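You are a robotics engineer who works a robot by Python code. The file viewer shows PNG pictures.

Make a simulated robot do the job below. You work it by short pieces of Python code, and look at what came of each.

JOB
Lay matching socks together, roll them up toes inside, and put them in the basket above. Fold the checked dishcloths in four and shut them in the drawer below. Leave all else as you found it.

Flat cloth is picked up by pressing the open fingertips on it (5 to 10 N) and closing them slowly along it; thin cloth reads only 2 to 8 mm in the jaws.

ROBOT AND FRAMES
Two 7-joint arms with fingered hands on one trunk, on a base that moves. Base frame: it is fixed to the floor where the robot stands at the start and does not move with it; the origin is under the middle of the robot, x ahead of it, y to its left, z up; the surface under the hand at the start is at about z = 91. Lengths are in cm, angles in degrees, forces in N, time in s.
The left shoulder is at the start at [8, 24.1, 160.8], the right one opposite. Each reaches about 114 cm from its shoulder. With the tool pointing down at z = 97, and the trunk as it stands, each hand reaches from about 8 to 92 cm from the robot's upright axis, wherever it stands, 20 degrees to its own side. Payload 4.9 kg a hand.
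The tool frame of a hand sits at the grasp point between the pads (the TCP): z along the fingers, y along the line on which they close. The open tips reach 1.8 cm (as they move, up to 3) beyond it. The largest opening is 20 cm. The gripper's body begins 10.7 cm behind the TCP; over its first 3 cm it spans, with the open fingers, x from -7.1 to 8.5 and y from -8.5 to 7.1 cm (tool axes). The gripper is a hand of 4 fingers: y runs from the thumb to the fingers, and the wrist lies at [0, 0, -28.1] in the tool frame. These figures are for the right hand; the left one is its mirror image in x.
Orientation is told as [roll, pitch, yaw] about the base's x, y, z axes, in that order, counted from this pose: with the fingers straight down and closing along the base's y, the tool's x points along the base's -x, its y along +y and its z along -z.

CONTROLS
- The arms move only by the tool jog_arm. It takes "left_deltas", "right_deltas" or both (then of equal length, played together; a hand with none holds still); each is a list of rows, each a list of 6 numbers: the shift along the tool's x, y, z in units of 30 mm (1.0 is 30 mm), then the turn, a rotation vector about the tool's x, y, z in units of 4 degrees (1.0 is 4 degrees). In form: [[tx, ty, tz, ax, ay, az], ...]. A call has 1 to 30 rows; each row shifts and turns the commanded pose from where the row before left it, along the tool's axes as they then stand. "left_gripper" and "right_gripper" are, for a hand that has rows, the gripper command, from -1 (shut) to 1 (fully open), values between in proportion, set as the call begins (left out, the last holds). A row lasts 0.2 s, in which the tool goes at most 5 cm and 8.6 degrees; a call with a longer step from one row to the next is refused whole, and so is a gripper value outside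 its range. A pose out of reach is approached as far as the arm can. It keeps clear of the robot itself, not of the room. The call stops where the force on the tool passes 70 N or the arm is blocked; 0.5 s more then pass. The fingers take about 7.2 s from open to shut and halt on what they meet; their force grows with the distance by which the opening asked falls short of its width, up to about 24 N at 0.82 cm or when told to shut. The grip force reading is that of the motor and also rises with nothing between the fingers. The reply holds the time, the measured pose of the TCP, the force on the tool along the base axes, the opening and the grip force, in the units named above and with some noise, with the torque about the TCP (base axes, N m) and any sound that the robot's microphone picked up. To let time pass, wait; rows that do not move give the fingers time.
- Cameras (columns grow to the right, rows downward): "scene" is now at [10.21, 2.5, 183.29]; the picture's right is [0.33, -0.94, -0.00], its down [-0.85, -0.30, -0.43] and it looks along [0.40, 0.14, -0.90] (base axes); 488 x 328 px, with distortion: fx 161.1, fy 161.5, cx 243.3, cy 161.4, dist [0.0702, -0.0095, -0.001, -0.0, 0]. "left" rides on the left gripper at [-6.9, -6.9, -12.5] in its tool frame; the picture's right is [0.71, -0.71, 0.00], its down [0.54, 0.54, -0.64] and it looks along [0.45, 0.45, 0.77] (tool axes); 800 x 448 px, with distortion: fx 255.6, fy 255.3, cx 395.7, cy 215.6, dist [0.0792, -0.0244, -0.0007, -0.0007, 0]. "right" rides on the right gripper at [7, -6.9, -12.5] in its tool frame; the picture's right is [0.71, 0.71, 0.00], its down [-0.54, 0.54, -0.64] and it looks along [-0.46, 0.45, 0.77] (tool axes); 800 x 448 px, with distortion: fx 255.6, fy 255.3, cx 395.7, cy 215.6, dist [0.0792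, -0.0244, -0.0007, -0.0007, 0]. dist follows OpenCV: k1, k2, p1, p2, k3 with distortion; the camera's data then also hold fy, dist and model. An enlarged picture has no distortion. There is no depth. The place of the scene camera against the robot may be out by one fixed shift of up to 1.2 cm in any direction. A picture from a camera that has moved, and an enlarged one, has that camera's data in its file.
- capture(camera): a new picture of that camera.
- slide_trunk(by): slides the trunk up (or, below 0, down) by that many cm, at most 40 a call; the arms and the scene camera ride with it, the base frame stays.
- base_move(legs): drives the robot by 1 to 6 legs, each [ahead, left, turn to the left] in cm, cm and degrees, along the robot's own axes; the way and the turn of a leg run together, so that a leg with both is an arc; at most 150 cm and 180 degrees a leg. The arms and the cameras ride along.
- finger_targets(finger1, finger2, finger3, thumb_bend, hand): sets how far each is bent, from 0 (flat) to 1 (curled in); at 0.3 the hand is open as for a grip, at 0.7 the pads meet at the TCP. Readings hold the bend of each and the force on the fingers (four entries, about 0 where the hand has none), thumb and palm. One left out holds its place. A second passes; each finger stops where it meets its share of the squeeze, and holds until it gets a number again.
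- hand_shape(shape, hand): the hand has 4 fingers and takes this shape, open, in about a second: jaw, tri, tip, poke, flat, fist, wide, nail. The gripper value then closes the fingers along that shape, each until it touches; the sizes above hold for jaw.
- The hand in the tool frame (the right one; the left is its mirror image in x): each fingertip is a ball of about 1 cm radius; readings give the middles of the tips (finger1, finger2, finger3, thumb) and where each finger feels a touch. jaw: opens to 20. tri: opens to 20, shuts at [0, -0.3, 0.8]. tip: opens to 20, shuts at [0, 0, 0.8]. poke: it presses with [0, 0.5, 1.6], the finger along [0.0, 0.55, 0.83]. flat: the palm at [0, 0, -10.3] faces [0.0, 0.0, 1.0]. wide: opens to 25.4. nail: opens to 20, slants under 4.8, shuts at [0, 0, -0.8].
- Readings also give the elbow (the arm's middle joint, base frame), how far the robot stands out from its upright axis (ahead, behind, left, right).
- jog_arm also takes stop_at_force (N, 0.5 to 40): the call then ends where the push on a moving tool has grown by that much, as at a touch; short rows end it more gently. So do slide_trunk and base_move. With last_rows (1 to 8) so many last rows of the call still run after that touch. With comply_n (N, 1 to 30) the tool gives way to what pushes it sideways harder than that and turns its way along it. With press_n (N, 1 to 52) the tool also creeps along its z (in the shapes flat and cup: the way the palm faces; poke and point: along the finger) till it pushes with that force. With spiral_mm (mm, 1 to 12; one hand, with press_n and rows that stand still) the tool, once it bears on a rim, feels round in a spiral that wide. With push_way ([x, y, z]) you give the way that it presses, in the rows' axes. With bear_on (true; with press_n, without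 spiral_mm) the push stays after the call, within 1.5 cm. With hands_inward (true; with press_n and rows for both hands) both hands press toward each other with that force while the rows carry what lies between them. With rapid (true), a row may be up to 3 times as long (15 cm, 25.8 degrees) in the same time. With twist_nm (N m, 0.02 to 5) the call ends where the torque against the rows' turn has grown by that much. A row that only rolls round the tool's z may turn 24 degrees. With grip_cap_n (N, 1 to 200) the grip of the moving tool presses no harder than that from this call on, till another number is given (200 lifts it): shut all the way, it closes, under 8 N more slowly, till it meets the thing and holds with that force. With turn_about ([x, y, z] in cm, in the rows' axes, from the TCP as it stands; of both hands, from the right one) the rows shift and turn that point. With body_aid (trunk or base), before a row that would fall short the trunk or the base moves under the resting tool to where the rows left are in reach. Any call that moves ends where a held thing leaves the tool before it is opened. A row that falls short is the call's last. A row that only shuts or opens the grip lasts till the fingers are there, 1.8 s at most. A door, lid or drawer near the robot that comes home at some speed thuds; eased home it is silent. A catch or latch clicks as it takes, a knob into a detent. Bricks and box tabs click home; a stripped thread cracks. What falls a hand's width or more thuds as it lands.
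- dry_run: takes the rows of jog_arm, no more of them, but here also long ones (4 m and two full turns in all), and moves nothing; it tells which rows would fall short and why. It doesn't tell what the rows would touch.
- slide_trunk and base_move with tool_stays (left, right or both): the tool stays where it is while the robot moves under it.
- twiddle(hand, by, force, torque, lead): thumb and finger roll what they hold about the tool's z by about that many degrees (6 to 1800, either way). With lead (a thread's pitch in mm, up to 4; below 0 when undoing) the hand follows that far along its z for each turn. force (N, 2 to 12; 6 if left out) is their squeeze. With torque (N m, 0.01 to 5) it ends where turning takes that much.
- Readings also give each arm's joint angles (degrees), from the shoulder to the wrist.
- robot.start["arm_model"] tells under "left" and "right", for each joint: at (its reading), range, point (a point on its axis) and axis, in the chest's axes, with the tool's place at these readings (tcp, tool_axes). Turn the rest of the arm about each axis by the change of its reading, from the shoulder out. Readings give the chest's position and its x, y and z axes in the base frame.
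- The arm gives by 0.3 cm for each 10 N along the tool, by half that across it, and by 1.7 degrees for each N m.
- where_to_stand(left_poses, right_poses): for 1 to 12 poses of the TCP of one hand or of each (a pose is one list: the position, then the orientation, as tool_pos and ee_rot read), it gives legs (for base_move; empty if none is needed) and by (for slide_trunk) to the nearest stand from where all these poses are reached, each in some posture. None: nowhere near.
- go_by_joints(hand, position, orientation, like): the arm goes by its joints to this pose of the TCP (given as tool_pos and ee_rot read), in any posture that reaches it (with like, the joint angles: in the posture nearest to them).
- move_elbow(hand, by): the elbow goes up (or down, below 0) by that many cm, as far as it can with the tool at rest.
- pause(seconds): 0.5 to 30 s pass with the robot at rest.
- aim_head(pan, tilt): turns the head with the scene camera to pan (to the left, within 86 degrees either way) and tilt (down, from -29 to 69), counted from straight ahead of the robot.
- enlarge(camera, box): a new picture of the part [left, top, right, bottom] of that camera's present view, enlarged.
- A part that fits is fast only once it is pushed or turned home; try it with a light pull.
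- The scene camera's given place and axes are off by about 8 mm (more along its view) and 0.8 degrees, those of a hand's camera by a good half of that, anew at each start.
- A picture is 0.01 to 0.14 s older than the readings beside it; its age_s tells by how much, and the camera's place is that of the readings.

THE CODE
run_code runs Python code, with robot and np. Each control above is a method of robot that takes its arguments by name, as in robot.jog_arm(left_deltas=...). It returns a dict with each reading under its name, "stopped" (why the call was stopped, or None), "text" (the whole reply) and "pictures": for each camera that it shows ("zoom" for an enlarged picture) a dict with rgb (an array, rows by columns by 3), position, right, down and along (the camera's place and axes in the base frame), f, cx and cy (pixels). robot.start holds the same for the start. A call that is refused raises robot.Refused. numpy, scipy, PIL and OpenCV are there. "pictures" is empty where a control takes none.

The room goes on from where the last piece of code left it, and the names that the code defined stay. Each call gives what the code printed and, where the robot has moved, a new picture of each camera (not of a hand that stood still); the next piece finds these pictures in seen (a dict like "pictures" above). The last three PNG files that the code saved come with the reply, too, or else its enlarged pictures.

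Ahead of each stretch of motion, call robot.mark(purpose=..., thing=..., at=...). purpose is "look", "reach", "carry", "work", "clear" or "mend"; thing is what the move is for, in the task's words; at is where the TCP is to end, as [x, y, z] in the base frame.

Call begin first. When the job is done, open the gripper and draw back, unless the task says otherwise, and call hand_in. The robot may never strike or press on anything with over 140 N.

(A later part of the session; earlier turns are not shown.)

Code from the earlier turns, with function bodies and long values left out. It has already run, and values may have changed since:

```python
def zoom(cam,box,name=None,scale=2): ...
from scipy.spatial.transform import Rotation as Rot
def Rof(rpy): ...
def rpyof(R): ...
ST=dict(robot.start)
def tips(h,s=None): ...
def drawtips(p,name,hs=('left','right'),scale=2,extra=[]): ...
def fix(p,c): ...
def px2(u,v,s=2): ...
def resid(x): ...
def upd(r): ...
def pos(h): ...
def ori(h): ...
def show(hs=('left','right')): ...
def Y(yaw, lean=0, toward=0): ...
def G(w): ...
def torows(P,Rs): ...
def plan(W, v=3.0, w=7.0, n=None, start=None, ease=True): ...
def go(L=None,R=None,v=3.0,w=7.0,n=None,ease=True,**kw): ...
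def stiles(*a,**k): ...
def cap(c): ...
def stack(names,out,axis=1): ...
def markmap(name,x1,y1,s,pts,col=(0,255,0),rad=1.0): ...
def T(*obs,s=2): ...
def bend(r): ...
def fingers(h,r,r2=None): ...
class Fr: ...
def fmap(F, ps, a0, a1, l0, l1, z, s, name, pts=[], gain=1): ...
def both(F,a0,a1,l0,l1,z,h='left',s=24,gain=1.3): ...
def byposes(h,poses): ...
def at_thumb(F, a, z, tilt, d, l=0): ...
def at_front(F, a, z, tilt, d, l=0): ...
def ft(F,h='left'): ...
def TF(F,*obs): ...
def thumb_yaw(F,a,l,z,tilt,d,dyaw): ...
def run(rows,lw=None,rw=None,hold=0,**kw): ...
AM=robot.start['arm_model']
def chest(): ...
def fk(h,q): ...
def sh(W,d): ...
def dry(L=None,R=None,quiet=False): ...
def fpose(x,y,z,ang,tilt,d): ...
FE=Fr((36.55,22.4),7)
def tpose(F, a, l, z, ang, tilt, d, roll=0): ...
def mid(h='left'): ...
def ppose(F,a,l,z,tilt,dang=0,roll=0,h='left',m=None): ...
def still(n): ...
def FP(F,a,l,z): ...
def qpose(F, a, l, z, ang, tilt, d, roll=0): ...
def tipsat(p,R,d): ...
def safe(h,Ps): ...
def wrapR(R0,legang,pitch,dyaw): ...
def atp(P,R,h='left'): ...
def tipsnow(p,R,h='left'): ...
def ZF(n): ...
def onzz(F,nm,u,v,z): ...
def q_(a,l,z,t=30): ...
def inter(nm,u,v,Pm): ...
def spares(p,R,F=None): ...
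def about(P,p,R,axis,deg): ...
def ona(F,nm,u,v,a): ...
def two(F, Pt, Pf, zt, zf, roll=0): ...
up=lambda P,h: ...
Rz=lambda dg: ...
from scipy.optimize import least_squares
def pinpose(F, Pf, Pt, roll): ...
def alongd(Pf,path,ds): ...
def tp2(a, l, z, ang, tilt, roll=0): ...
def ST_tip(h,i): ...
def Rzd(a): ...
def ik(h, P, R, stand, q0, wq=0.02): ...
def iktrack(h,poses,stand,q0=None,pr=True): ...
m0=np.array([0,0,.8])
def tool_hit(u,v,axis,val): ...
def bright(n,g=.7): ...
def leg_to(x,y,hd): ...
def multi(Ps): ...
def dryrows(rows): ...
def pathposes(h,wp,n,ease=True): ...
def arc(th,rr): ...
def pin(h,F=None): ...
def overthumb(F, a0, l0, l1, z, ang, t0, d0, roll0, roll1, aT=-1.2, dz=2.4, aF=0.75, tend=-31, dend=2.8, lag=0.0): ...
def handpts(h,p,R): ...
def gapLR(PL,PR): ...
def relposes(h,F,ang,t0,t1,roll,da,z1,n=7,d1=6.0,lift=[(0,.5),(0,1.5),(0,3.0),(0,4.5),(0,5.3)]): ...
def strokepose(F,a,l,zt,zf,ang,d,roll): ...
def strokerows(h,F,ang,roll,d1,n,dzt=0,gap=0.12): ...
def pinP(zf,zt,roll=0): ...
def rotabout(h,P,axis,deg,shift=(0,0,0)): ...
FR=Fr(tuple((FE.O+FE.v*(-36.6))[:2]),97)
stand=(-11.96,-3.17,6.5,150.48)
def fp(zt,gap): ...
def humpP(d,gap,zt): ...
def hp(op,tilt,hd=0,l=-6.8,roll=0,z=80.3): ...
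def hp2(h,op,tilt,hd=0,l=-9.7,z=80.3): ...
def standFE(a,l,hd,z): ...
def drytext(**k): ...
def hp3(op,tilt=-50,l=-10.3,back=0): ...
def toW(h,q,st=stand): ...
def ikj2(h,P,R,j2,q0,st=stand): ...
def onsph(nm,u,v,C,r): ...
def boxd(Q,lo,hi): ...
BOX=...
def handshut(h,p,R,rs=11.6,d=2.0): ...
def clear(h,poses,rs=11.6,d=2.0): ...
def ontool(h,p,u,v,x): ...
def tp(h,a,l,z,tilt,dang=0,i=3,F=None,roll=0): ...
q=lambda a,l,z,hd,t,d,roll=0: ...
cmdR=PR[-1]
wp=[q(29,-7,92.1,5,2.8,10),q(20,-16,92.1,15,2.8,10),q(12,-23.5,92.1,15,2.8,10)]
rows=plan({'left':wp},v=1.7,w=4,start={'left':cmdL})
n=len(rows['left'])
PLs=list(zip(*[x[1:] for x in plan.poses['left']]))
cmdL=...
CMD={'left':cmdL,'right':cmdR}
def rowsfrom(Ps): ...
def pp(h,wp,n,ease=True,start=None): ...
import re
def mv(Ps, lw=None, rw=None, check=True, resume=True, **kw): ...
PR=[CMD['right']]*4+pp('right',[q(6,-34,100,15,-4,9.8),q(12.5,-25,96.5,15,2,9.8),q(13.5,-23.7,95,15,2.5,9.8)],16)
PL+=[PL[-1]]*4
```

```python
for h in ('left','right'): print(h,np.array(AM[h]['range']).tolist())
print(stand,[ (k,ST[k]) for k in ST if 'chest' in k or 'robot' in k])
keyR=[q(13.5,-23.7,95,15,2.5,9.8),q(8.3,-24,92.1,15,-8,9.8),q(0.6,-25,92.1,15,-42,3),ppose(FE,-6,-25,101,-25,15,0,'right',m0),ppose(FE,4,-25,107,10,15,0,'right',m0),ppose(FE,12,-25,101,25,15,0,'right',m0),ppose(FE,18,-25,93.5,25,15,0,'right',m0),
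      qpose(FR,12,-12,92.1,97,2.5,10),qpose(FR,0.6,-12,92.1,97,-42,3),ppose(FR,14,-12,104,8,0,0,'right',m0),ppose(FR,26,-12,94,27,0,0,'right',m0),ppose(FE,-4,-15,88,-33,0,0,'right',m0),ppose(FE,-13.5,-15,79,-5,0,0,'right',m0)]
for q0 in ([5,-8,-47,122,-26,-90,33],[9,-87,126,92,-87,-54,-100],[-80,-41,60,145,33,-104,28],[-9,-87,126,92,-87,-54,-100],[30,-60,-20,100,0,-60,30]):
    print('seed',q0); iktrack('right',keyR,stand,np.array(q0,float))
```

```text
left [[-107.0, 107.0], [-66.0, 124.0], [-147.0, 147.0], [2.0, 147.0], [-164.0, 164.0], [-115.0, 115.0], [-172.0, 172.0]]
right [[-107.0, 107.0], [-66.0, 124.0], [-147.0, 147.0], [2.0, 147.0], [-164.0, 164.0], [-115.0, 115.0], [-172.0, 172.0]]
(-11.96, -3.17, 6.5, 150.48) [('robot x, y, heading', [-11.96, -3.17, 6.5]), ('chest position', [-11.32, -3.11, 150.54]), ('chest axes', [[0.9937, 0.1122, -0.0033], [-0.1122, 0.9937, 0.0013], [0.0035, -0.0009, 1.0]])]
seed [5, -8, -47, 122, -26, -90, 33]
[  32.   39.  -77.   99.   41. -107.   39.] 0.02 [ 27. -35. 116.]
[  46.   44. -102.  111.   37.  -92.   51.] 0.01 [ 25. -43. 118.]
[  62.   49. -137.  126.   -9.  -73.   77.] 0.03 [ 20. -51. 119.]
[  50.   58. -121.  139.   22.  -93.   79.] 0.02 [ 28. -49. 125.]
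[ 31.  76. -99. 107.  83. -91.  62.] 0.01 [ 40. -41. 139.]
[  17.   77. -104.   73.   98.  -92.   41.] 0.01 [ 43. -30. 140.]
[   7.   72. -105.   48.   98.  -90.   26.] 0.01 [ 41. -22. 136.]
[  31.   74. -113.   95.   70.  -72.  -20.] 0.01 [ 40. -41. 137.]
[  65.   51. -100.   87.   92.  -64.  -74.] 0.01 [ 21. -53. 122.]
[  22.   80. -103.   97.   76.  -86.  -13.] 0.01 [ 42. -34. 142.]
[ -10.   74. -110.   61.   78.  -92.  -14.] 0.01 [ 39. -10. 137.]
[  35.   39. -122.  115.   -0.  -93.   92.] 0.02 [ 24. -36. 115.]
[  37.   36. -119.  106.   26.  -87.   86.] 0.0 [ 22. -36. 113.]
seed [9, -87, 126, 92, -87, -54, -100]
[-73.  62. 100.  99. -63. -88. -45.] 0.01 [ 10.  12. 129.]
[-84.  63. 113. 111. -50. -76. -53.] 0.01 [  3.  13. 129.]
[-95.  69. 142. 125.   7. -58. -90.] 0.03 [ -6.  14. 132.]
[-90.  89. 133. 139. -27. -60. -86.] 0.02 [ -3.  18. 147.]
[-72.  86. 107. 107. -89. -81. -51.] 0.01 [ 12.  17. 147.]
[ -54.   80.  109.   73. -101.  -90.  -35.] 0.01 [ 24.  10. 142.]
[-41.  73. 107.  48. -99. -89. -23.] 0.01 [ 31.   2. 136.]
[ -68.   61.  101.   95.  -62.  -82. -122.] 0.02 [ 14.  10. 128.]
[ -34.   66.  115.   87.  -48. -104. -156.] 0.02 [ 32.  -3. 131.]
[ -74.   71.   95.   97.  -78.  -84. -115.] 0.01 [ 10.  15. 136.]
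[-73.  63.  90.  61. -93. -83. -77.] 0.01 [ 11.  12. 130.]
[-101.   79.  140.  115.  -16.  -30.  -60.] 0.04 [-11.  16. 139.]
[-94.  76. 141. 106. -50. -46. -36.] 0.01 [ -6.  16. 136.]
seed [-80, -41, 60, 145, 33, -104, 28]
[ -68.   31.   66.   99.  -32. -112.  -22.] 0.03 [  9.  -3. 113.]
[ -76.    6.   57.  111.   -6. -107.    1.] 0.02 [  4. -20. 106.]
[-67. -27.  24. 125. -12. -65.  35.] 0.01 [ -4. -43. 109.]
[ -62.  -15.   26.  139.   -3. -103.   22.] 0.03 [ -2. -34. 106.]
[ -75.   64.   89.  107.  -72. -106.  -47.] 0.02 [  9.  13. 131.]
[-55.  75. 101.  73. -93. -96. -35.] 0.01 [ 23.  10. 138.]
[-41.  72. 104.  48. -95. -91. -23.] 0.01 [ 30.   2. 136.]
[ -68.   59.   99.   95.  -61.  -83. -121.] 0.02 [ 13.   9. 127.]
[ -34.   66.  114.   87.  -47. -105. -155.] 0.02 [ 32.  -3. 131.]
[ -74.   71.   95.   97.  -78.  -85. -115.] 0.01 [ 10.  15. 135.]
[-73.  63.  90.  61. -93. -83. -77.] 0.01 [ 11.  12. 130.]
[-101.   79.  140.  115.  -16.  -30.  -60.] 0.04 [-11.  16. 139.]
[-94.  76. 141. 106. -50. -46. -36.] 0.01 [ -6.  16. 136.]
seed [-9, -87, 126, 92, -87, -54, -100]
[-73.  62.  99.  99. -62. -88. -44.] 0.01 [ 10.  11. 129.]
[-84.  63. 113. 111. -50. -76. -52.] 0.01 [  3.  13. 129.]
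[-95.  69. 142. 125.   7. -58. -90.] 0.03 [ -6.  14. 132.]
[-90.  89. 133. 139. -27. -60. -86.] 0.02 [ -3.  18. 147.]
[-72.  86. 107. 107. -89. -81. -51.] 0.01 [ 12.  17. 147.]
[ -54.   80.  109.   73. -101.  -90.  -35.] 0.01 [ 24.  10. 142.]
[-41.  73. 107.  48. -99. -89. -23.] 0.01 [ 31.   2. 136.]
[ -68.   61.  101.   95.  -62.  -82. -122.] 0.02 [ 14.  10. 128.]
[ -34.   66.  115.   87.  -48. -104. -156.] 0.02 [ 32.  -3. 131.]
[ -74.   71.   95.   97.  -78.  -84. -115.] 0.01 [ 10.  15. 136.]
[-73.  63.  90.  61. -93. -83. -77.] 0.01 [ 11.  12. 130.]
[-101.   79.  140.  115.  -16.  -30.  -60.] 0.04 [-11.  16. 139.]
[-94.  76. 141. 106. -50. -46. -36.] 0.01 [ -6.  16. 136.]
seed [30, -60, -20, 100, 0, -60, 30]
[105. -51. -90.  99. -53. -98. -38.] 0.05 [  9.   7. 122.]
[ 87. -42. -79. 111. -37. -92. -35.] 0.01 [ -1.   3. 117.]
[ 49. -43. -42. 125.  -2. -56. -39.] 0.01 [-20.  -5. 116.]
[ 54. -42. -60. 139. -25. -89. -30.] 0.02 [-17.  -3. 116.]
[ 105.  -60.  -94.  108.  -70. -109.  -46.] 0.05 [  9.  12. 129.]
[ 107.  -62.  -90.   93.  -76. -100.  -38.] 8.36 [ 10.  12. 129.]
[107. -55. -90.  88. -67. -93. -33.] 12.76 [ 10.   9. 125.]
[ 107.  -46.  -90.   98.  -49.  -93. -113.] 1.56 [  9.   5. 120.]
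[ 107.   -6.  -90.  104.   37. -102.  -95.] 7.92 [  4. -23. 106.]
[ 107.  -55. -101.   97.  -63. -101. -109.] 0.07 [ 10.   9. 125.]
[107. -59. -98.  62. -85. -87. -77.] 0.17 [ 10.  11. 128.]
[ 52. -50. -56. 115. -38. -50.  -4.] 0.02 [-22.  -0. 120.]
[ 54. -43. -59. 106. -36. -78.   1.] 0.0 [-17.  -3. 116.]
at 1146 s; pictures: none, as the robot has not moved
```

```python
def fkw(h,qq,stand=stand):
    Rc=Rzd(stand[2]); c=np.array([stand[0],stand[1],stand[3]])+Rc@np.array([0.9,0,0])
    p,r,pts,_=fk(h,np.array(qq,float)); return Rc@p+c,Rc@r,[Rc@x+c for x in pts]
def jpath(h,q1,n=10):
    q0=np.array(ST[h+'_joint angles'])
    for s in np.linspace(0,1,n+1):
        p,R,pts=fkw(h,q0+(np.array(q1)-q0)*s); Q,r=handshut(h,p,R,14.6,10); Q=np.array([FE.of(x) for x in Q])
        print(round(s,1),FE.of(p).round(0),'low',(Q[:,2]-r).min().round(1),'table',(boxd(Q,*BOX['table'])-r).min().round(1),'panel',(boxd(Q,*BOX['panel'])-r).min().round(1),'elb',FE.of(pts[3]).round(0))
E=q(12.5,-24.5,99,15,0,9.8)
for seed in ([32,39,-77,99,41,-107,39],[10,30,-50,99,30,-107,30],[45,55,-100,99,60,-100,50]):
    q1,e,el=ik('right',*E,stand,np.array(seed,float),wq=.3); print(q1.round(0),e); jpath('right',q1)
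```

```text
[  34.   39.  -77.  106.   41. -110.   41.] 0.17790532600917536
0.0 [-10. -44. 103.] low 100.1 table 13.4 panel 15.1 elb [-45. -72. 115.]
0.1 [-15. -37.  98.] low 93.3 table 11.1 panel 9.3 elb [-48. -65. 111.]
0.2 [-18. -28.  96.] low 89.2 table 12.0 panel 6.2 elb [-50. -58. 109.]
0.3 [-18. -19.  97.] low 88.4 table 12.3 panel 4.1 elb [-49. -51. 107.]
0.4 [-16. -12. 100.] low 90.0 table 12.8 panel 6.7 elb [-45. -46. 106.]
0.5 [-13.  -7. 103.] low 92.8 table 9.4 panel 11.7 elb [-40. -42. 106.]
0.6 [ -8.  -4. 106.] low 95.9 table 6.5 panel 17.7 elb [-34. -40. 107.]
0.7 [ -4.  -5. 107.] low 98.1 table 6.9 panel 21.1 elb [-28. -41. 108.]
0.8 [  1.  -8. 107.] low 99.1 table 7.9 panel 23.5 elb [-23. -45. 111.]
0.9 [  5. -15. 104.] low 98.9 table 7.7 panel 25.2 elb [-19. -50. 113.]
1.0 [  8. -26. 100.] low 97.9 table 6.7 panel 25.8 elb [-17. -57. 117.]
[  28.   30.  -64.  105.   30. -115.   31.] 1.078105025468672
0.0 [-10. -44. 103.] low 100.1 table 13.4 panel 15.1 elb [-45. -72. 115.]
0.1 [-15. -39.  98.] low 93.8 table 10.6 panel 10.5 elb [-48. -66. 112.]
0.2 [-18. -32.  95.] low 89.2 table 11.1 panel 5.1 elb [-50. -60. 109.]
0.3 [-18. -25.  95.] low 87.2 table 10.7 panel 4.9 elb [-50. -53. 107.]
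0.4 [-17. -18.  96.] low 87.3 table 10.0 panel 5.7 elb [-47. -48. 106.]
0.5 [-13. -13.  98.] low 88.9 table 9.3 panel 8.8 elb [-43. -44. 106.]
0.6 [ -9. -10. 100.] low 91.1 table 5.2 panel 12.5 elb [-38. -41. 106.]
0.7 [ -4. -10. 102.] low 93.4 table 2.3 panel 16.6 elb [-33. -41. 107.]
0.8 [  0. -12. 102.] low 95.3 table 4.1 panel 20.5 elb [-28. -43. 108.]
0.9 [  5. -17. 101.] low 96.6 table 5.4 panel 23.9 elb [-23. -47. 110.]
1.0 [  8. -25.  99.] low 97.3 table 6.2 panel 25.9 elb [-20. -52. 113.]
[ 37.  57. -93. 106.  57. -96.  53.] 0.1564874611621672
0.0 [-10. -44. 103.] low 100.1 table 13.4 panel 15.1 elb [-45. -72. 115.]
0.1 [-16. -34.  98.] low 92.8 table 11.6 panel 8.3 elb [-48. -64. 111.]
0.2 [-18. -22.  99.] low 89.9 table 13.7 panel 5.7 elb [-49. -56. 108.]
0.3 [-18. -11. 102.] low 91.5 table 14.5 panel 6.4 elb [-46. -48. 106.]
0.4 [-15.  -3. 108.] low 95.9 table 12.9 panel 11.4 elb [-41. -42. 106.]
0.5 [-12.   3. 113.] low 100.9 table 12.7 panel 17.9 elb [-34. -39. 107.]
0.6 [ -9.   5. 117.] low 104.6 table 13.9 panel 23.8 elb [-27. -39. 109.]
0.7 [ -5.   4. 116.] low 105.8 table 14.6 panel 28.1 elb [-20. -42. 112.]
0.8 [ -0.  -1. 113.] low 104.4 table 13.2 panel 27.4 elb [-14. -47. 116.]
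0.9 [  4. -10. 107.] low 101.2 table 10.0 panel 26.5 elb [-11. -54. 121.]
1.0 [  8. -26. 100.] low 97.9 table 6.7 panel 25.7 elb [-11. -63. 126.]
at 1146 s; pictures: none, as the robot has not moved
```

```python
q0=np.array(ST['right_joint angles'])
def ikj2(h,P,R,j2,seed):
    def res(x):
        p,r,_=fkw(h,x); return np.r_[p-P,np.degrees(Rot.from_matrix(R.T@r).as_rotvec())*.5,(x[1]-j2)*.3,.002*(x-seed)]
    rg=np.array(AM[h]['range']); s=least_squares(res,np.clip(seed,rg[:,0]+.1,rg[:,1]-.1),bounds=(rg[:,0],rg[:,1])); return s.x,np.linalg.norm(s.fun[:7])
def dev(h,q0,q1):
    P=[fkw(h,q0+(q1-q0)*s) for s in np.linspace(0,1,21)]; A,B=P[0][0],P[-1][0]; u=(B-A)/np.linalg.norm(B-A); L=np.linalg.norm(B-A)
    d=[np.linalg.norm(p-(A+u*np.clip((p-A)@u,0,L))) for p,_,_ in P]; cl=[];lm=[]
    for p,R,_ in P:
        Q,r=handshut(h,p,R,14.6,10); Q=np.array([FE.of(x) for x in Q]); cl.append(min((boxd(Q,*BOX[k])-r).min() for k in BOX)); lm.append((Q[:,1]+r).max())
    return round(max(d),1),round(min(p[2] for p,_,_ in P),1),round(min(cl),1),round(max(lm),1)
for a,l,z,t in [(4,-34,101,-15),(4,-34,104,-25),(8,-30,101,-10),(0,-40,104,-20),(8,-30,101,-25)]:
  for j2 in (8,18,28):
    E=q(a,l,z,15,t,9.8); q1,e=ikj2('right',*E,j2,np.array([20,j2,-60,120,20,-100,40.])); print((a,l,z,t),j2,q1.round(0),round(e,2),dev('right',q0,q1))
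```

```text
(4, -34, 101, -15) 8 [ -11.   -2.    0.  130.    1. -115.   -4.] 3.27 (np.float64(9.4), np.float64(96.0), np.float64(5.4), np.float64(-18.5))
(4, -34, 101, -15) 18 [  88.   18. -110.  132.   16. -110.   16.] 0.0 (np.float64(21.9), np.float64(96.8), np.float64(6.0), np.float64(-2.2))
(4, -34, 101, -15) 28 [  80.   28. -107.  132.   23. -106.   28.] 0.0 (np.float64(25.1), np.float64(97.9), np.float64(6.5), np.float64(0.3))
(4, -34, 104, -25) 8 [ -10.   -5.   -0.  136.    2. -110.   -4.] 4.49 (np.float64(8.7), np.float64(97.6), np.float64(7.6), np.float64(-18.5))
(4, -34, 104, -25) 18 [ 107.   18. -127.  138.   11. -102.   14.] 0.09 (np.float64(21.3), np.float64(97.5), np.float64(7.0), np.float64(-2.4))
(4, -34, 104, -25) 28 [  92.   28. -118.  138.   17.  -99.   26.] 0.0 (np.float64(24.5), np.float64(98.3), np.float64(7.5), np.float64(-0.5))
(8, -30, 101, -10) 8 [  49.    9.  -69.  124.    8. -115.    9.] 1.05 (np.float64(19.7), np.float64(94.5), np.float64(3.2), np.float64(-5.7))
(8, -30, 101, -10) 18 [  55.   18.  -80.  123.   18. -115.   20.] 0.14 (np.float64(21.6), np.float64(95.8), np.float64(4.6), np.float64(-1.7))
(8, -30, 101, -10) 28 [  57.   28.  -88.  123.   27. -111.   31.] 0.0 (np.float64(23.8), np.float64(97.0), np.float64(4.8), np.float64(2.0))
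(0, -40, 104, -20) 8 [  -3.   -7.    2.  140.    6. -115.  -12.] 5.07 (np.float64(7.1), np.float64(98.2), np.float64(9.0), np.float64(-23.3))
(0, -40, 104, -20) 18 [  -3.   -6.    2.  138.    6. -115.  -11.] 7.82 (np.float64(7.2), np.float64(98.1), np.float64(8.5), np.float64(-23.1))
(0, -40, 104, -20) 28 [ 106.   28. -122.  142.   21. -104.   17.] 0.0 (np.float64(26.7), np.float64(98.7), np.float64(8.4), np.float64(-3.7))
(8, -30, 101, -25) 8 [ -15.   -2.   -0.  128.   -0. -103.    0.] 3.58 (np.float64(9.5), np.float64(95.4), np.float64(4.3), np.float64(-15.1))
(8, -30, 101, -25) 18 [  88.   18. -114.  130.   10.  -97.   19.] 0.0 (np.float64(21.8), np.float64(96.4), np.float64(4.6), np.float64(0.1))
(8, -30, 101, -25) 28 [  77.   28. -111.  130.   16.  -95.   30.] 0.0 (np.float64(24.5), np.float64(97.6), np.float64(4.6), np.float64(2.6))
at 1146 s; pictures: none, as the robot has not moved
```

```python
from scipy.optimize import minimize
E=q(12.8,-24.4,98.5,15,0,9.8)
q2,e,el=ik('right',*E,stand,np.array([36,45,-85,106,46,-106,45.]),wq=.1); print(q2.round(0),e)
def cost(qm):
    P=[fkw('right',q0+(qm-q0)*s) for s in np.linspace(0,1,7)]+[fkw('right',qm+(q2-qm)*s) for s in np.linspace(0,1,7)[1:]]
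    X=np.array([p for p,_,_ in P]); c=np.linalg.norm(np.diff(X,axis=0),axis=1).sum()
    Rs=Rot.from_matrix(np.array([R for _,R,_ in P])); c+=0.2*np.degrees((Rs[:-1].inv()*Rs[1:]).magnitude()).sum()
    c+=3*np.maximum(0,100.5-X[1:-2,2]).sum()+2*max(0,-112-qm[5])+2*max(0,qm[3]-144)
    return c
s=minimize(cost,np.array([-10,-3,0,132,0,-108,0.]),method='Nelder-Mead',options={'maxfev':1500,'xatol':.3,'fatol':.05,'initial_simplex':np.array([-10,-3,0,132,0,-108,0.])+np.vstack([np.zeros(7),np.diag([30,6,-30,6,8,5,10])])})
qm=s.x; print(qm.round(0),s.fun); print(dev('right',q0,qm),dev('right',qm,q2))
pm,Rm,_=fkw('right',qm); print(FE.of(pm),Rm[:,2])
def rpy(R):
    B=np.array([[-1,0,0],[0,1,0],[0,0,-1.]]); return Rot.from_matrix(R@B.T).as_euler('xyz',degrees=True)
print(rpy(ori('right')),ST['right_ee_rot'],rpy(ori('left')),ST['left_ee_rot'])
for a_,b_ in ((q0,qm),(qm,q2)):
    for s_ in np.linspace(0,1,6):
        p,R,pts=fkw('right',a_+(b_-a_)*s_); print(FE.of(p).round(0),rpy(R).round(0),FE.of(pts[3]).round(0))
```

```text
[  36.   46.  -85.  105.   48. -104.   46.] 0.012304484754466924
[ -25.  -15.   25.  144.   18. -112.    0.] 80.7258549098406
(np.float64(4.3), np.float64(100.5), np.float64(11.3), np.float64(-25.0)) (np.float64(19.9), np.float64(99.3), np.float64(6.2), np.float64(2.2))
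[ -7.08 -40.87 103.64] [ 0.27  0.22 -0.94]
[ 11.9   0.2 -68.1] [11.9, 0.2, -68.1] [ -2.1   0.3 -68.1] [-2.1, 0.3, -68.1]
[-10. -44. 103.] [ 12.   0. -68.] [-45. -72. 115.]
[-12. -44. 101.] [ 11.   3. -69.] [-49. -67. 113.]
[-13. -42. 101.] [ 11.   5. -70.] [-51. -62. 111.]
[-12. -41. 101.] [ 13.   7. -71.] [-52. -57. 109.]
[-10. -41. 102.] [ 16.   8. -71.] [-51. -53. 107.]
[ -7. -41. 104.] [ 19.   8. -71.] [-49. -49. 106.]
[ -7. -41. 104.] [ 19.   8. -71.] [-49. -49. 106.]
[ -1. -26. 107.] [ 23.  21. -66.] [-41. -44. 106.]
[  4. -16. 112.] [ 25.  26. -59.] [-32. -42. 107.]
[  6. -12. 113.] [ 22.  23. -56.] [-23. -45. 110.]
[  8. -14. 108.] [ 12.  14. -60.] [-17. -51. 115.]
[  8. -26.  99.] [  0.   0. -68.] [-14. -60. 120.]
at 1146 s; pictures: none, as the robot has not moved
```

```python
def legs(Q,n=7):
    return [fkw('right',a_+(b_-a_)*s) for a_,b_ in zip(Q[:-1],Q[1:]) for s in np.linspace(0,1,n)[1:]]
A0=pos('right')
def resid(x,k):
    Q=[q0]+list(x.reshape(k,7)); P=legs(Q,6); A,B=A0,E[0]; u=(B-A)/np.linalg.norm(B-A); r=[]
    for p,R,_ in P:
        dv=p-(A+u*np.clip((p-A)@u,0,np.linalg.norm(B-A))); r+=list(dv*[1,1,.6]); r+=[3*max(0,98.5-p[2])]; r+=list(0.12*np.degrees(Rot.from_matrix(E[1].T@R).as_rotvec()))
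    p,R,_=P[-1]; r+=list(20*(p-E[0]))+list(10*np.degrees(Rot.from_matrix(E[1].T@R).as_rotvec()))+[3*max(0,36-Q[-1][1])]
    X=np.array([A0]+[p for p,_,_ in P]); r+=list(0.6*np.diff(X,axis=0).ravel())
    return np.array(r)
rg=np.array(AM['right']['range'])+[2,-2]
for k,x0 in ((2,np.r_[[20,-3,-30,130,0,-108,0.],q2]),(3,np.r_[[-25,-10,20,140,10,-110,0.],[50,5,-70,125,5,-110,5.],q2])):
    s=least_squares(resid,x0,args=(k,),bounds=(np.tile(rg[:,0],k),np.tile(rg[:,1],k)),max_nfev=40)
    Q=[q0]+list(s.x.reshape(k,7)); print(k,[x.round(0) for x in Q[1:]],[dev('right',a_,b_) for a_,b_ in zip(Q[:-1],Q[1:])])
    print([tuple(FE.of(p).round(0)) for p,_,_ in legs(Q,5)].__repr__().replace('np.float64',''))
    globals()['Q%d'%k]=Q
```

```text
2 [array([  -0.,  -13.,   -3.,  143.,   -9., -113.,  -16.]), array([  32.,   35.,  -72.,  105.,   36., -113.,   36.])] [(np.float64(6.5), np.float64(98.0), np.float64(8.8), np.float64(-27.3)), (np.float64(7.2), np.float64(99.3), np.float64(6.3), np.float64(-6.4))]
[((-14.0), (-44.0), (99.0)), ((-14.0), (-43.0), (98.0)), ((-11.0), (-43.0), (99.0)), ((-7.0), (-46.0), (103.0)), ((2.0), (-33.0), (104.0)), ((7.0), (-24.0), (106.0)), ((8.0), (-21.0), (104.0)), ((8.0), (-26.0), (99.0))]
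3 [array([ -65.,   -3.,   53.,  129.,    6., -113.,   -1.]), array([  47.,    1.,  -63.,  126.,    0., -113.,    1.]), array([  33.,   36.,  -74.,  105.,   37., -112.,   37.])] [(np.float64(1.8), np.float64(99.9), np.float64(7.2), np.float64(-18.4)), (np.float64(1.2), np.float64(99.7), np.float64(5.9), np.float64(-16.3)), (np.float64(0.9), np.float64(98.7), np.float64(5.0), np.float64(-10.4))]
[((-8.0), (-42.0), (101.0)), ((-5.0), (-39.0), (100.0)), ((-2.0), (-37.0), (100.0)), ((1.0), (-34.0), (101.0)), ((1.0), (-33.0), (100.0)), ((1.0), (-32.0), (100.0)), ((2.0), (-32.0), (100.0)), ((2.0), (-32.0), (100.0)), ((4.0), (-30.0), (99.0)), ((6.0), (-27.0), (99.0)), ((7.0), (-26.0), (99.0)), ((8.0), (-26.0), (99.0))]
at 1146 s; pictures: none, as the robot has not moved
```

```python
Pj=[(p,R) for p,R,_ in legs(Q2,9)]
g=gapLR([PL[-1]]*len(Pj),Pj); print(g)
if min(g)>3:
    robot.mark(purpose='reach',thing='green checked dishcloth, near-left corner',at=[float(x) for x in PL[-1][0]])
    r=mv({'left':PL[:16]})
    if r and not r['bad']:
        robot.mark(purpose='reach',thing='green checked dishcloth, near-right corner',at=[float(x) for x in E[0]])
        p,R,_=fkw('right',Q2[1])
        r=upd(robot.go_by_joints(hand='right',position=[float(x) for x in p],orientation=[float(x) for x in rpy(R)],like=[float(x) for x in Q2[1]]))
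        print(ST['right_joint angles'],r['stopped'])
        if np.abs(np.array(ST['right_joint angles'])-Q2[1]).max()<15:
            r=upd(robot.go_by_joints(hand='right',position=[float(x) for x in E[0]],orientation=[float(x) for x in rpy(E[1])],like=[float(x) for x in Q2[2]]))
            CMD['right']=E
        else: CMD['right']=(p,R)
show(); ft(FE,'left'); ft(FE,'right')
fmap(FE,cap('left'),6,22,-8,8,91.3,36,'o1',tips('left'),1.3); fmap(FE,cap('right'),4,20,-32,-16,91.3,36,'o2',tips('right'),1.3); stack(['o1','o2'],'o')
```

```text
[28.5, 29.6, 29.8, 29.2, 28.2, 26.9, 25.9, 25.6, 17.4, 10.5, 5.4, 2.1, 0.7, -0.1, 0.4, 4.2]
t 1145.9 stopped None
  left p [46.78, -1.5, 93.29] rpy [-2.1, 0.3, -68.1] F [-0.5, -0.3, 5.1] w 8.06 g 0.1 ff [0.0, 0.1, 0.0, 0.0, 0.0, 0.0]
     j [9.3, 87.4, -126.2, 92.6, 87.3, -53.9, 99.8] elb [37.2, 30.7, 146.1] tips [[-14.6, 0.01, -1.29], [0.02, 4.97, 0.74], [14.59, -0.01, -1.29], [-0.05, -5.04, 0.87]]
  right p [31.86, -22.67, 102.72] rpy [11.9, 0.2, -68.1] F [0.1, -0.9, -0.3] w 7.81 g 0.1 ff [0.1, 0.0, 0.0, 0.1, 0.0, 0.1]
     j [-80.0, -41.2, 60.3, 145.0, 33.0, -104.8, 28.8] elb [0.7, -54.1, 115.6] tips [[14.55, 0.02, -1.3], [0.02, 4.99, 0.82], [-14.56, 0.05, -1.16], [0.0, -4.81, 0.83]]
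front,rear: [array([ 12.01, -23.67,  92.37]), array([  2.35, -26.32,  92.61])]
front,rear: [array([ -5.27, -42.84, 102.95]), array([-14.53, -45.32, 100.92])]
at 1146 s; pictures: o.png
```

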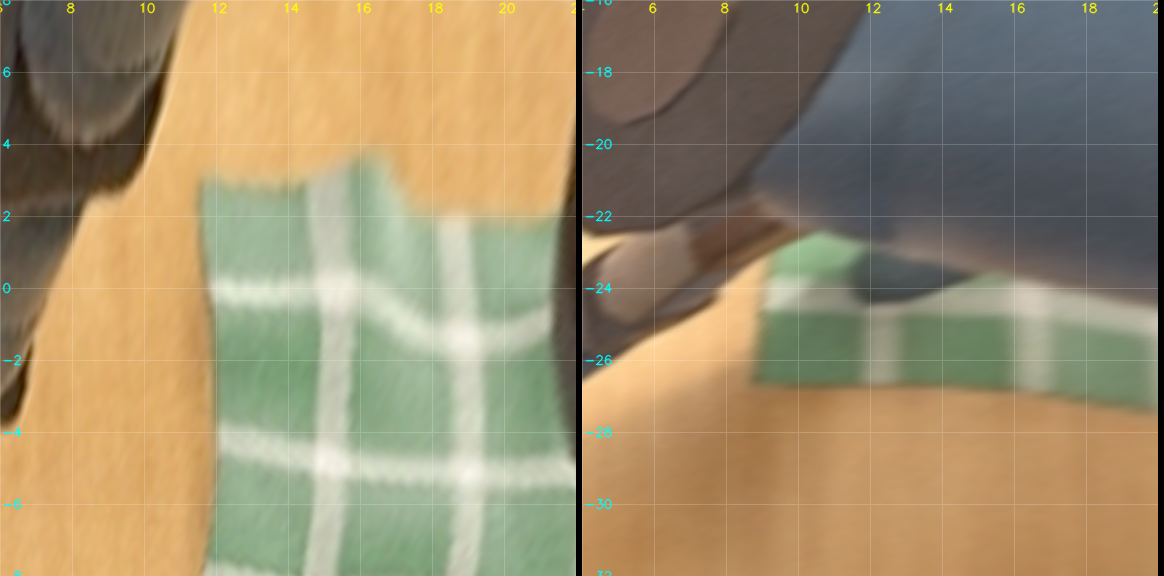

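```python
E=q(9.5,-31.5,99.5,15,-6,9.8)
s=least_squares(resid,np.r_[Q2[1],Q2[2]],args=(2,),bounds=(np.tile(rg[:,0],2),np.tile(rg[:,1],2)),max_nfev=40)
Q2=[q0]+list(s.x.reshape(2,7)); print([x.round(0) for x in Q2[1:]],[dev('right',a_,b_) for a_,b_ in zip(Q2[:-1],Q2[1:])])
Pj=[(p,R) for p,R,_ in legs(Q2,9)]
g=gapLR([PL[-1]]*len(Pj),Pj); print(g)
if min(g)>4:
    robot.mark(purpose='reach',thing='green checked dishcloth, near-left corner',at=[float(x) for x in PL[-1][0]])
    r=mv({'left':PL[:16]})
    if r and not r['bad']:
        robot.mark(purpose='reach',thing='green checked dishcloth, near-right corner',at=[float(x) for x in E[0]])
        p,R,_=fkw('right',Q2[1])
        r=upd(robot.go_by_joints(hand='right',position=[float(x) for x in p],orientation=[float(x) for x in rpy(R)],like=[float(x) for x in Q2[1]]))
        print(ST['right_joint angles'],r['stopped']); CMD['right']=(p,R)
        if np.abs(np.array(ST['right_joint angles'])-Q2[1]).max()<15:
            r=upd(robot.go_by_joints(hand='right',position=[float(x) for x in E[0]],orientation=[float(x) for x in rpy(E[1])],like=[float(x) for x in Q2[2]]))
            CMD['right']=E
show(); ft(FE,'left'); ft(FE,'right')
fmap(FE,cap('left'),6,22,-8,8,91.3,36,'o1',tips('left'),1.3); fmap(FE,cap('right'),4,20,-32,-16,91.3,36,'o2',tips('right'),1.3); stack(['o1','o2'],'o')
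```

```text
[array([  11.,  -14.,   -8.,  144.,   -5., -113.,  -21.]), array([  54.,   35.,  -88.,  118.,   35., -109.,   35.])] [(np.float64(7.5), np.float64(97.8), np.float64(8.6), np.float64(-27.2)), (np.float64(11.3), np.float64(99.8), np.float64(6.2), np.float64(-12.5))]
[29.0, 30.4, 30.7, 30.1, 28.9, 27.5, 26.6, 26.6, 18.7, 12.5, 8.2, 5.6, 3.9, 3.1, 4.9, 10.2]
t 1145.9 stopped None
  left p [46.78, -1.5, 93.29] rpy [-2.1, 0.3, -68.1] F [-0.5, -0.3, 5.1] w 8.06 g 0.1 ff [0.0, 0.1, 0.0, 0.0, 0.0, 0.0]
     j [9.3, 87.4, -126.2, 92.6, 87.3, -53.9, 99.8] elb [37.2, 30.7, 146.1] tips [[-14.6, 0.01, -1.29], [0.02, 4.97, 0.74], [14.59, -0.01, -1.29], [-0.05, -5.04, 0.87]]
  right p [31.86, -22.67, 102.72] rpy [11.9, 0.2, -68.1] F [0.1, -0.9, -0.3] w 7.81 g 0.1 ff [0.1, 0.0, 0.0, 0.1, 0.0, 0.1]
     j [-80.0, -41.2, 60.3, 145.0, 33.0, -104.8, 28.8] elb [0.7, -54.1, 115.6] tips [[14.55, 0.02, -1.3], [0.02, 4.99, 0.82], [-14.56, 0.05, -1.16], [0.0, -4.81, 0.83]]
front,rear: [array([ 12.01, -23.67,  92.37]), array([  2.35, -26.32,  92.61])]
front,rear: [array([ -5.27, -42.84, 102.95]), array([-14.53, -45.32, 100.92])]
at 1146 s; pictures: o.png
```

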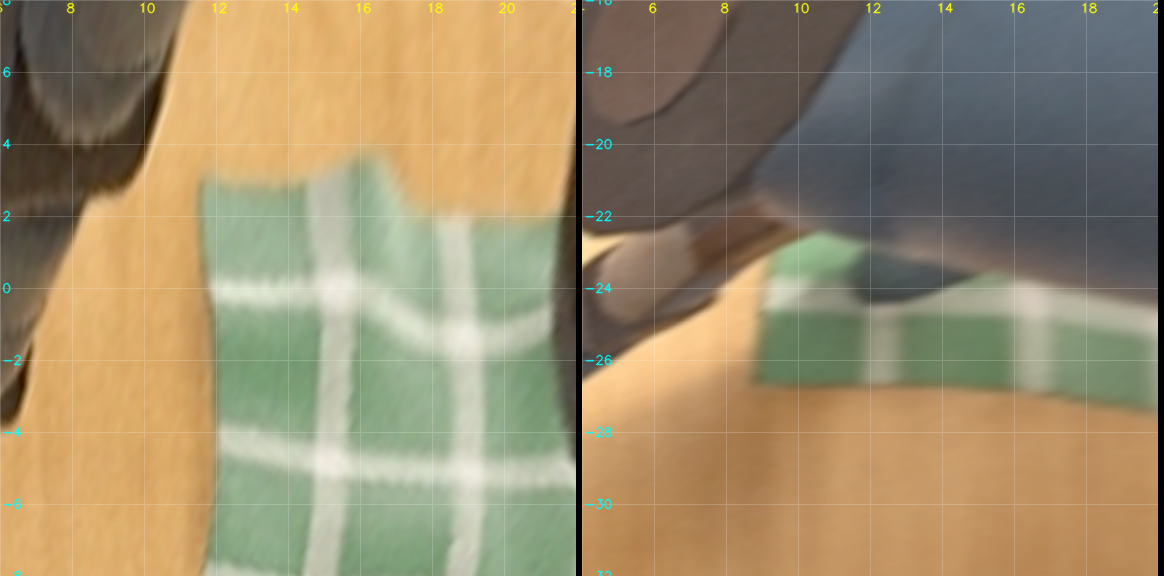

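```python
robot.mark(purpose='reach',thing='green checked dishcloth, near-left corner',at=[float(x) for x in PL[-1][0]])
r=mv({'left':PL[:16]})
if r and not r['bad']:
    robot.mark(purpose='reach',thing='green checked dishcloth, near-right corner',at=[float(x) for x in E[0]])
    p,R,_=fkw('right',Q2[1])
    r=upd(robot.go_by_joints(hand='right',position=[float(x) for x in p],orientation=[float(x) for x in rpy(R)],like=[float(x) for x in Q2[1]]))
    print(ST['right_joint angles'],r['stopped']); CMD['right']=(p,R)
    if np.abs(np.array(ST['right_joint angles'])-Q2[1]).max()<15:
        r=upd(robot.go_by_joints(hand='right',position=[float(x) for x in E[0]],orientation=[float(x) for x in rpy(E[1])],like=[float(x) for x in Q2[2]]))
        CMD['right']=E
show(); ft(FE,'left'); ft(FE,'right')
fmap(FE,cap('left'),6,22,-8,8,91.3,36,'o1',tips('left'),1.3); fmap(FE,cap('right'),4,20,-32,-16,91.3,36,'o2',tips('right'),1.3); stack(['o1','o2'],'o')
```

```text
left rows 16 max step 2.4 cm 0.3 deg
every row is in reach
[11.9, -13.8, -8.2, 144.1, -4.6, -113.3, -21.4] None
t 1160.9 stopped None
  left p [47.25, 23.23, 96.0] rpy [-2.7, 0.2, -68.2] F [-1.3, -1.7, 1.5] w 7.92 g 0.1 ff [0.0, 0.0, 0.1, 0.0, 0.2, 0.1]
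     j [36.4, 92.2, -127.7, 102.2, 86.4, -53.3, 80.8] elb [28.5, 49.9, 149.7] tips [[-14.6, 0.01, -1.29], [0.03, 5.01, 0.81], [14.59, -0.01, -1.29], [-0.05, -5.04, 0.87]]
  right p [45.24, -9.62, 99.75] rpy [6.0, -0.1, -67.7] F [1.3, 0.6, 1.2] w 7.83 g 0.0 ff [0.1, 0.0, 0.0, 0.1, 0.1, 0.0]
     j [54.5, 33.5, -87.1, 118.8, 33.6, -110.1, 32.8] elb [18.5, -41.7, 113.3] tips [[14.51, 0.07, -1.14], [0.02, 4.99, 0.82], [-14.56, 0.05, -1.16], [0.0, -4.81, 0.83]]
front,rear: [array([15.51,  0.82, 94.96]), array([ 5.83, -1.82, 95.37])]
front,rear: [array([  9.59, -31.49,  99.46]), array([  0.19, -34.08,  98.42])]
at 1161 s; pictures: scene, right, left, o.png
```

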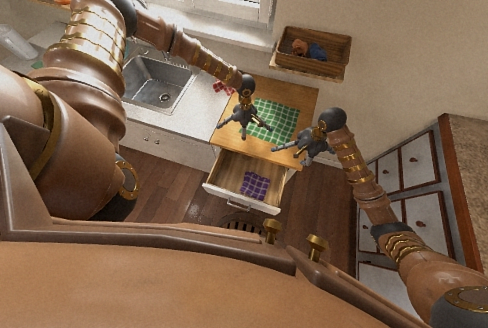

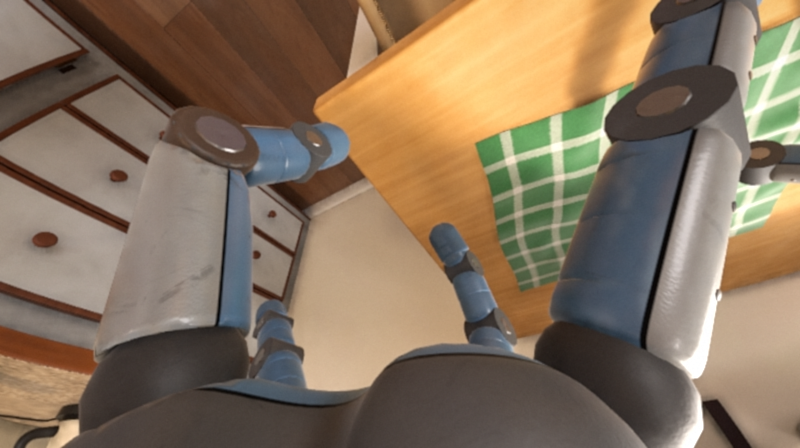

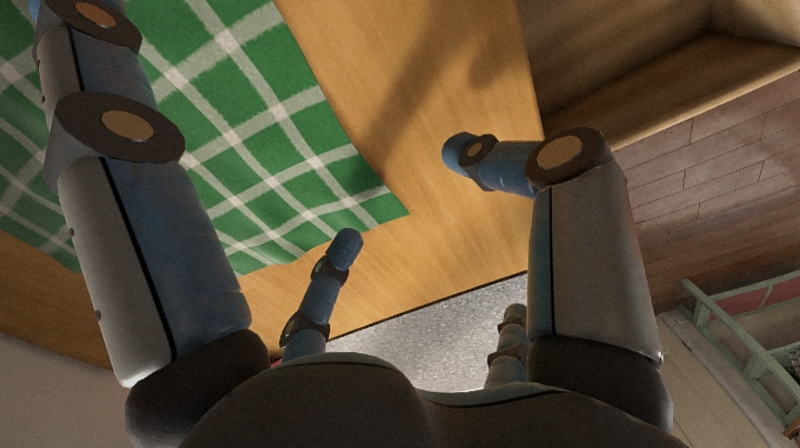

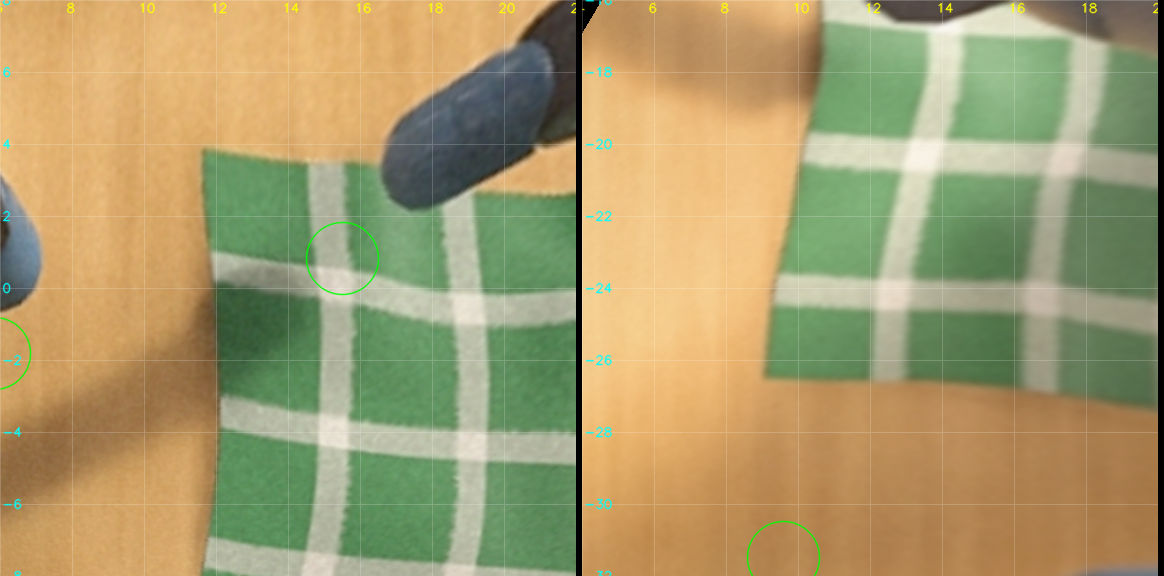

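```python
PR=pp('right',[q(12.3,-26.5,96.5,15,0,9.8),q(13.15,-24.3,93.6,15,2.5,9.8),q(13.2,-24.2,92.5,15,2.5,9.8)],12)+[q(13.2,-24.2,92.25,15,2.5,9.8),q(13.2,-24.2,92.1,15,2.5,9.8)]
PL=[CMD['left']]*5+pp('left',[q(15.7,1.3,93.4,15,2.5,10),q(15.7,1.3,92.5,15,2.5,10)],7)+[q(15.7,1.3,92.25,15,2.5,10),q(15.7,1.3,92.1,15,2.5,10)]
print(gapLR(PL,PR))
robot.mark(purpose='reach',thing='green checked dishcloth, both near corners',at=[float(x) for x in PR[-1][0]])
r=mv({'left':PL,'right':PR})
show(); ft(FE,'left'); ft(FE,'right')
fmap(FE,cap('left'),6,22,-8,8,91.3,36,'o1',tips('left'),1.3); fmap(FE,cap('right'),4,20,-32,-16,91.3,36,'o2',tips('right'),1.3); stack(['o1','o2'],'o')
```

```text
[10.0, 9.5, 8.8, 8.2, 7.7, 7.3, 6.9, 6.4, 6.2, 6.2, 6.3, 6.3, 6.3, 6.3]
left rows 14 max step 0.5 cm 0.0 deg
right rows 14 max step 1.2 cm 1.1 deg
every row is in reach
t 1164.2 stopped None
  left p [47.33, 23.84, 93.25] rpy [-2.3, 0.2, -68.2] F [-0.9, -1.3, 5.4] w 8.07 g 0.0 ff [0.1, 0.0, 0.0, 0.0, 0.1, 0.0]
     j [37.6, 87.9, -127.1, 99.9, 82.6, -54.5, 80.1] elb [27.8, 50.5, 146.4] tips [[-14.6, 0.01, -1.29], [0.05, 4.99, 0.83], [14.59, -0.01, -1.29], [-0.05, -5.04, 0.87]]
  right p [48.13, -1.83, 93.23] rpy [-2.1, -0.1, -68.1] F [0.6, -0.4, 4.5] w 7.87 g 0.0 ff [0.1, 0.0, 0.1, 0.1, 0.0, 0.1]
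     j [35.3, 42.9, -85.6, 98.4, 44.5, -100.6, 42.0] elb [27.7, -37.2, 118.0] tips [[14.51, 0.07, -1.14], [0.0, 4.9, 0.82], [-14.56, 0.05, -1.16], [0.0, -4.81, 0.83]]
front,rear: [array([15.65,  1.43, 92.22]), array([ 5.98, -1.23, 92.58])]
front,rear: [array([ 13.24, -24.21,  92.23]), array([  3.87, -26.71,  92.58])]
at 1164 s; pictures: scene, right, left, o.png
```

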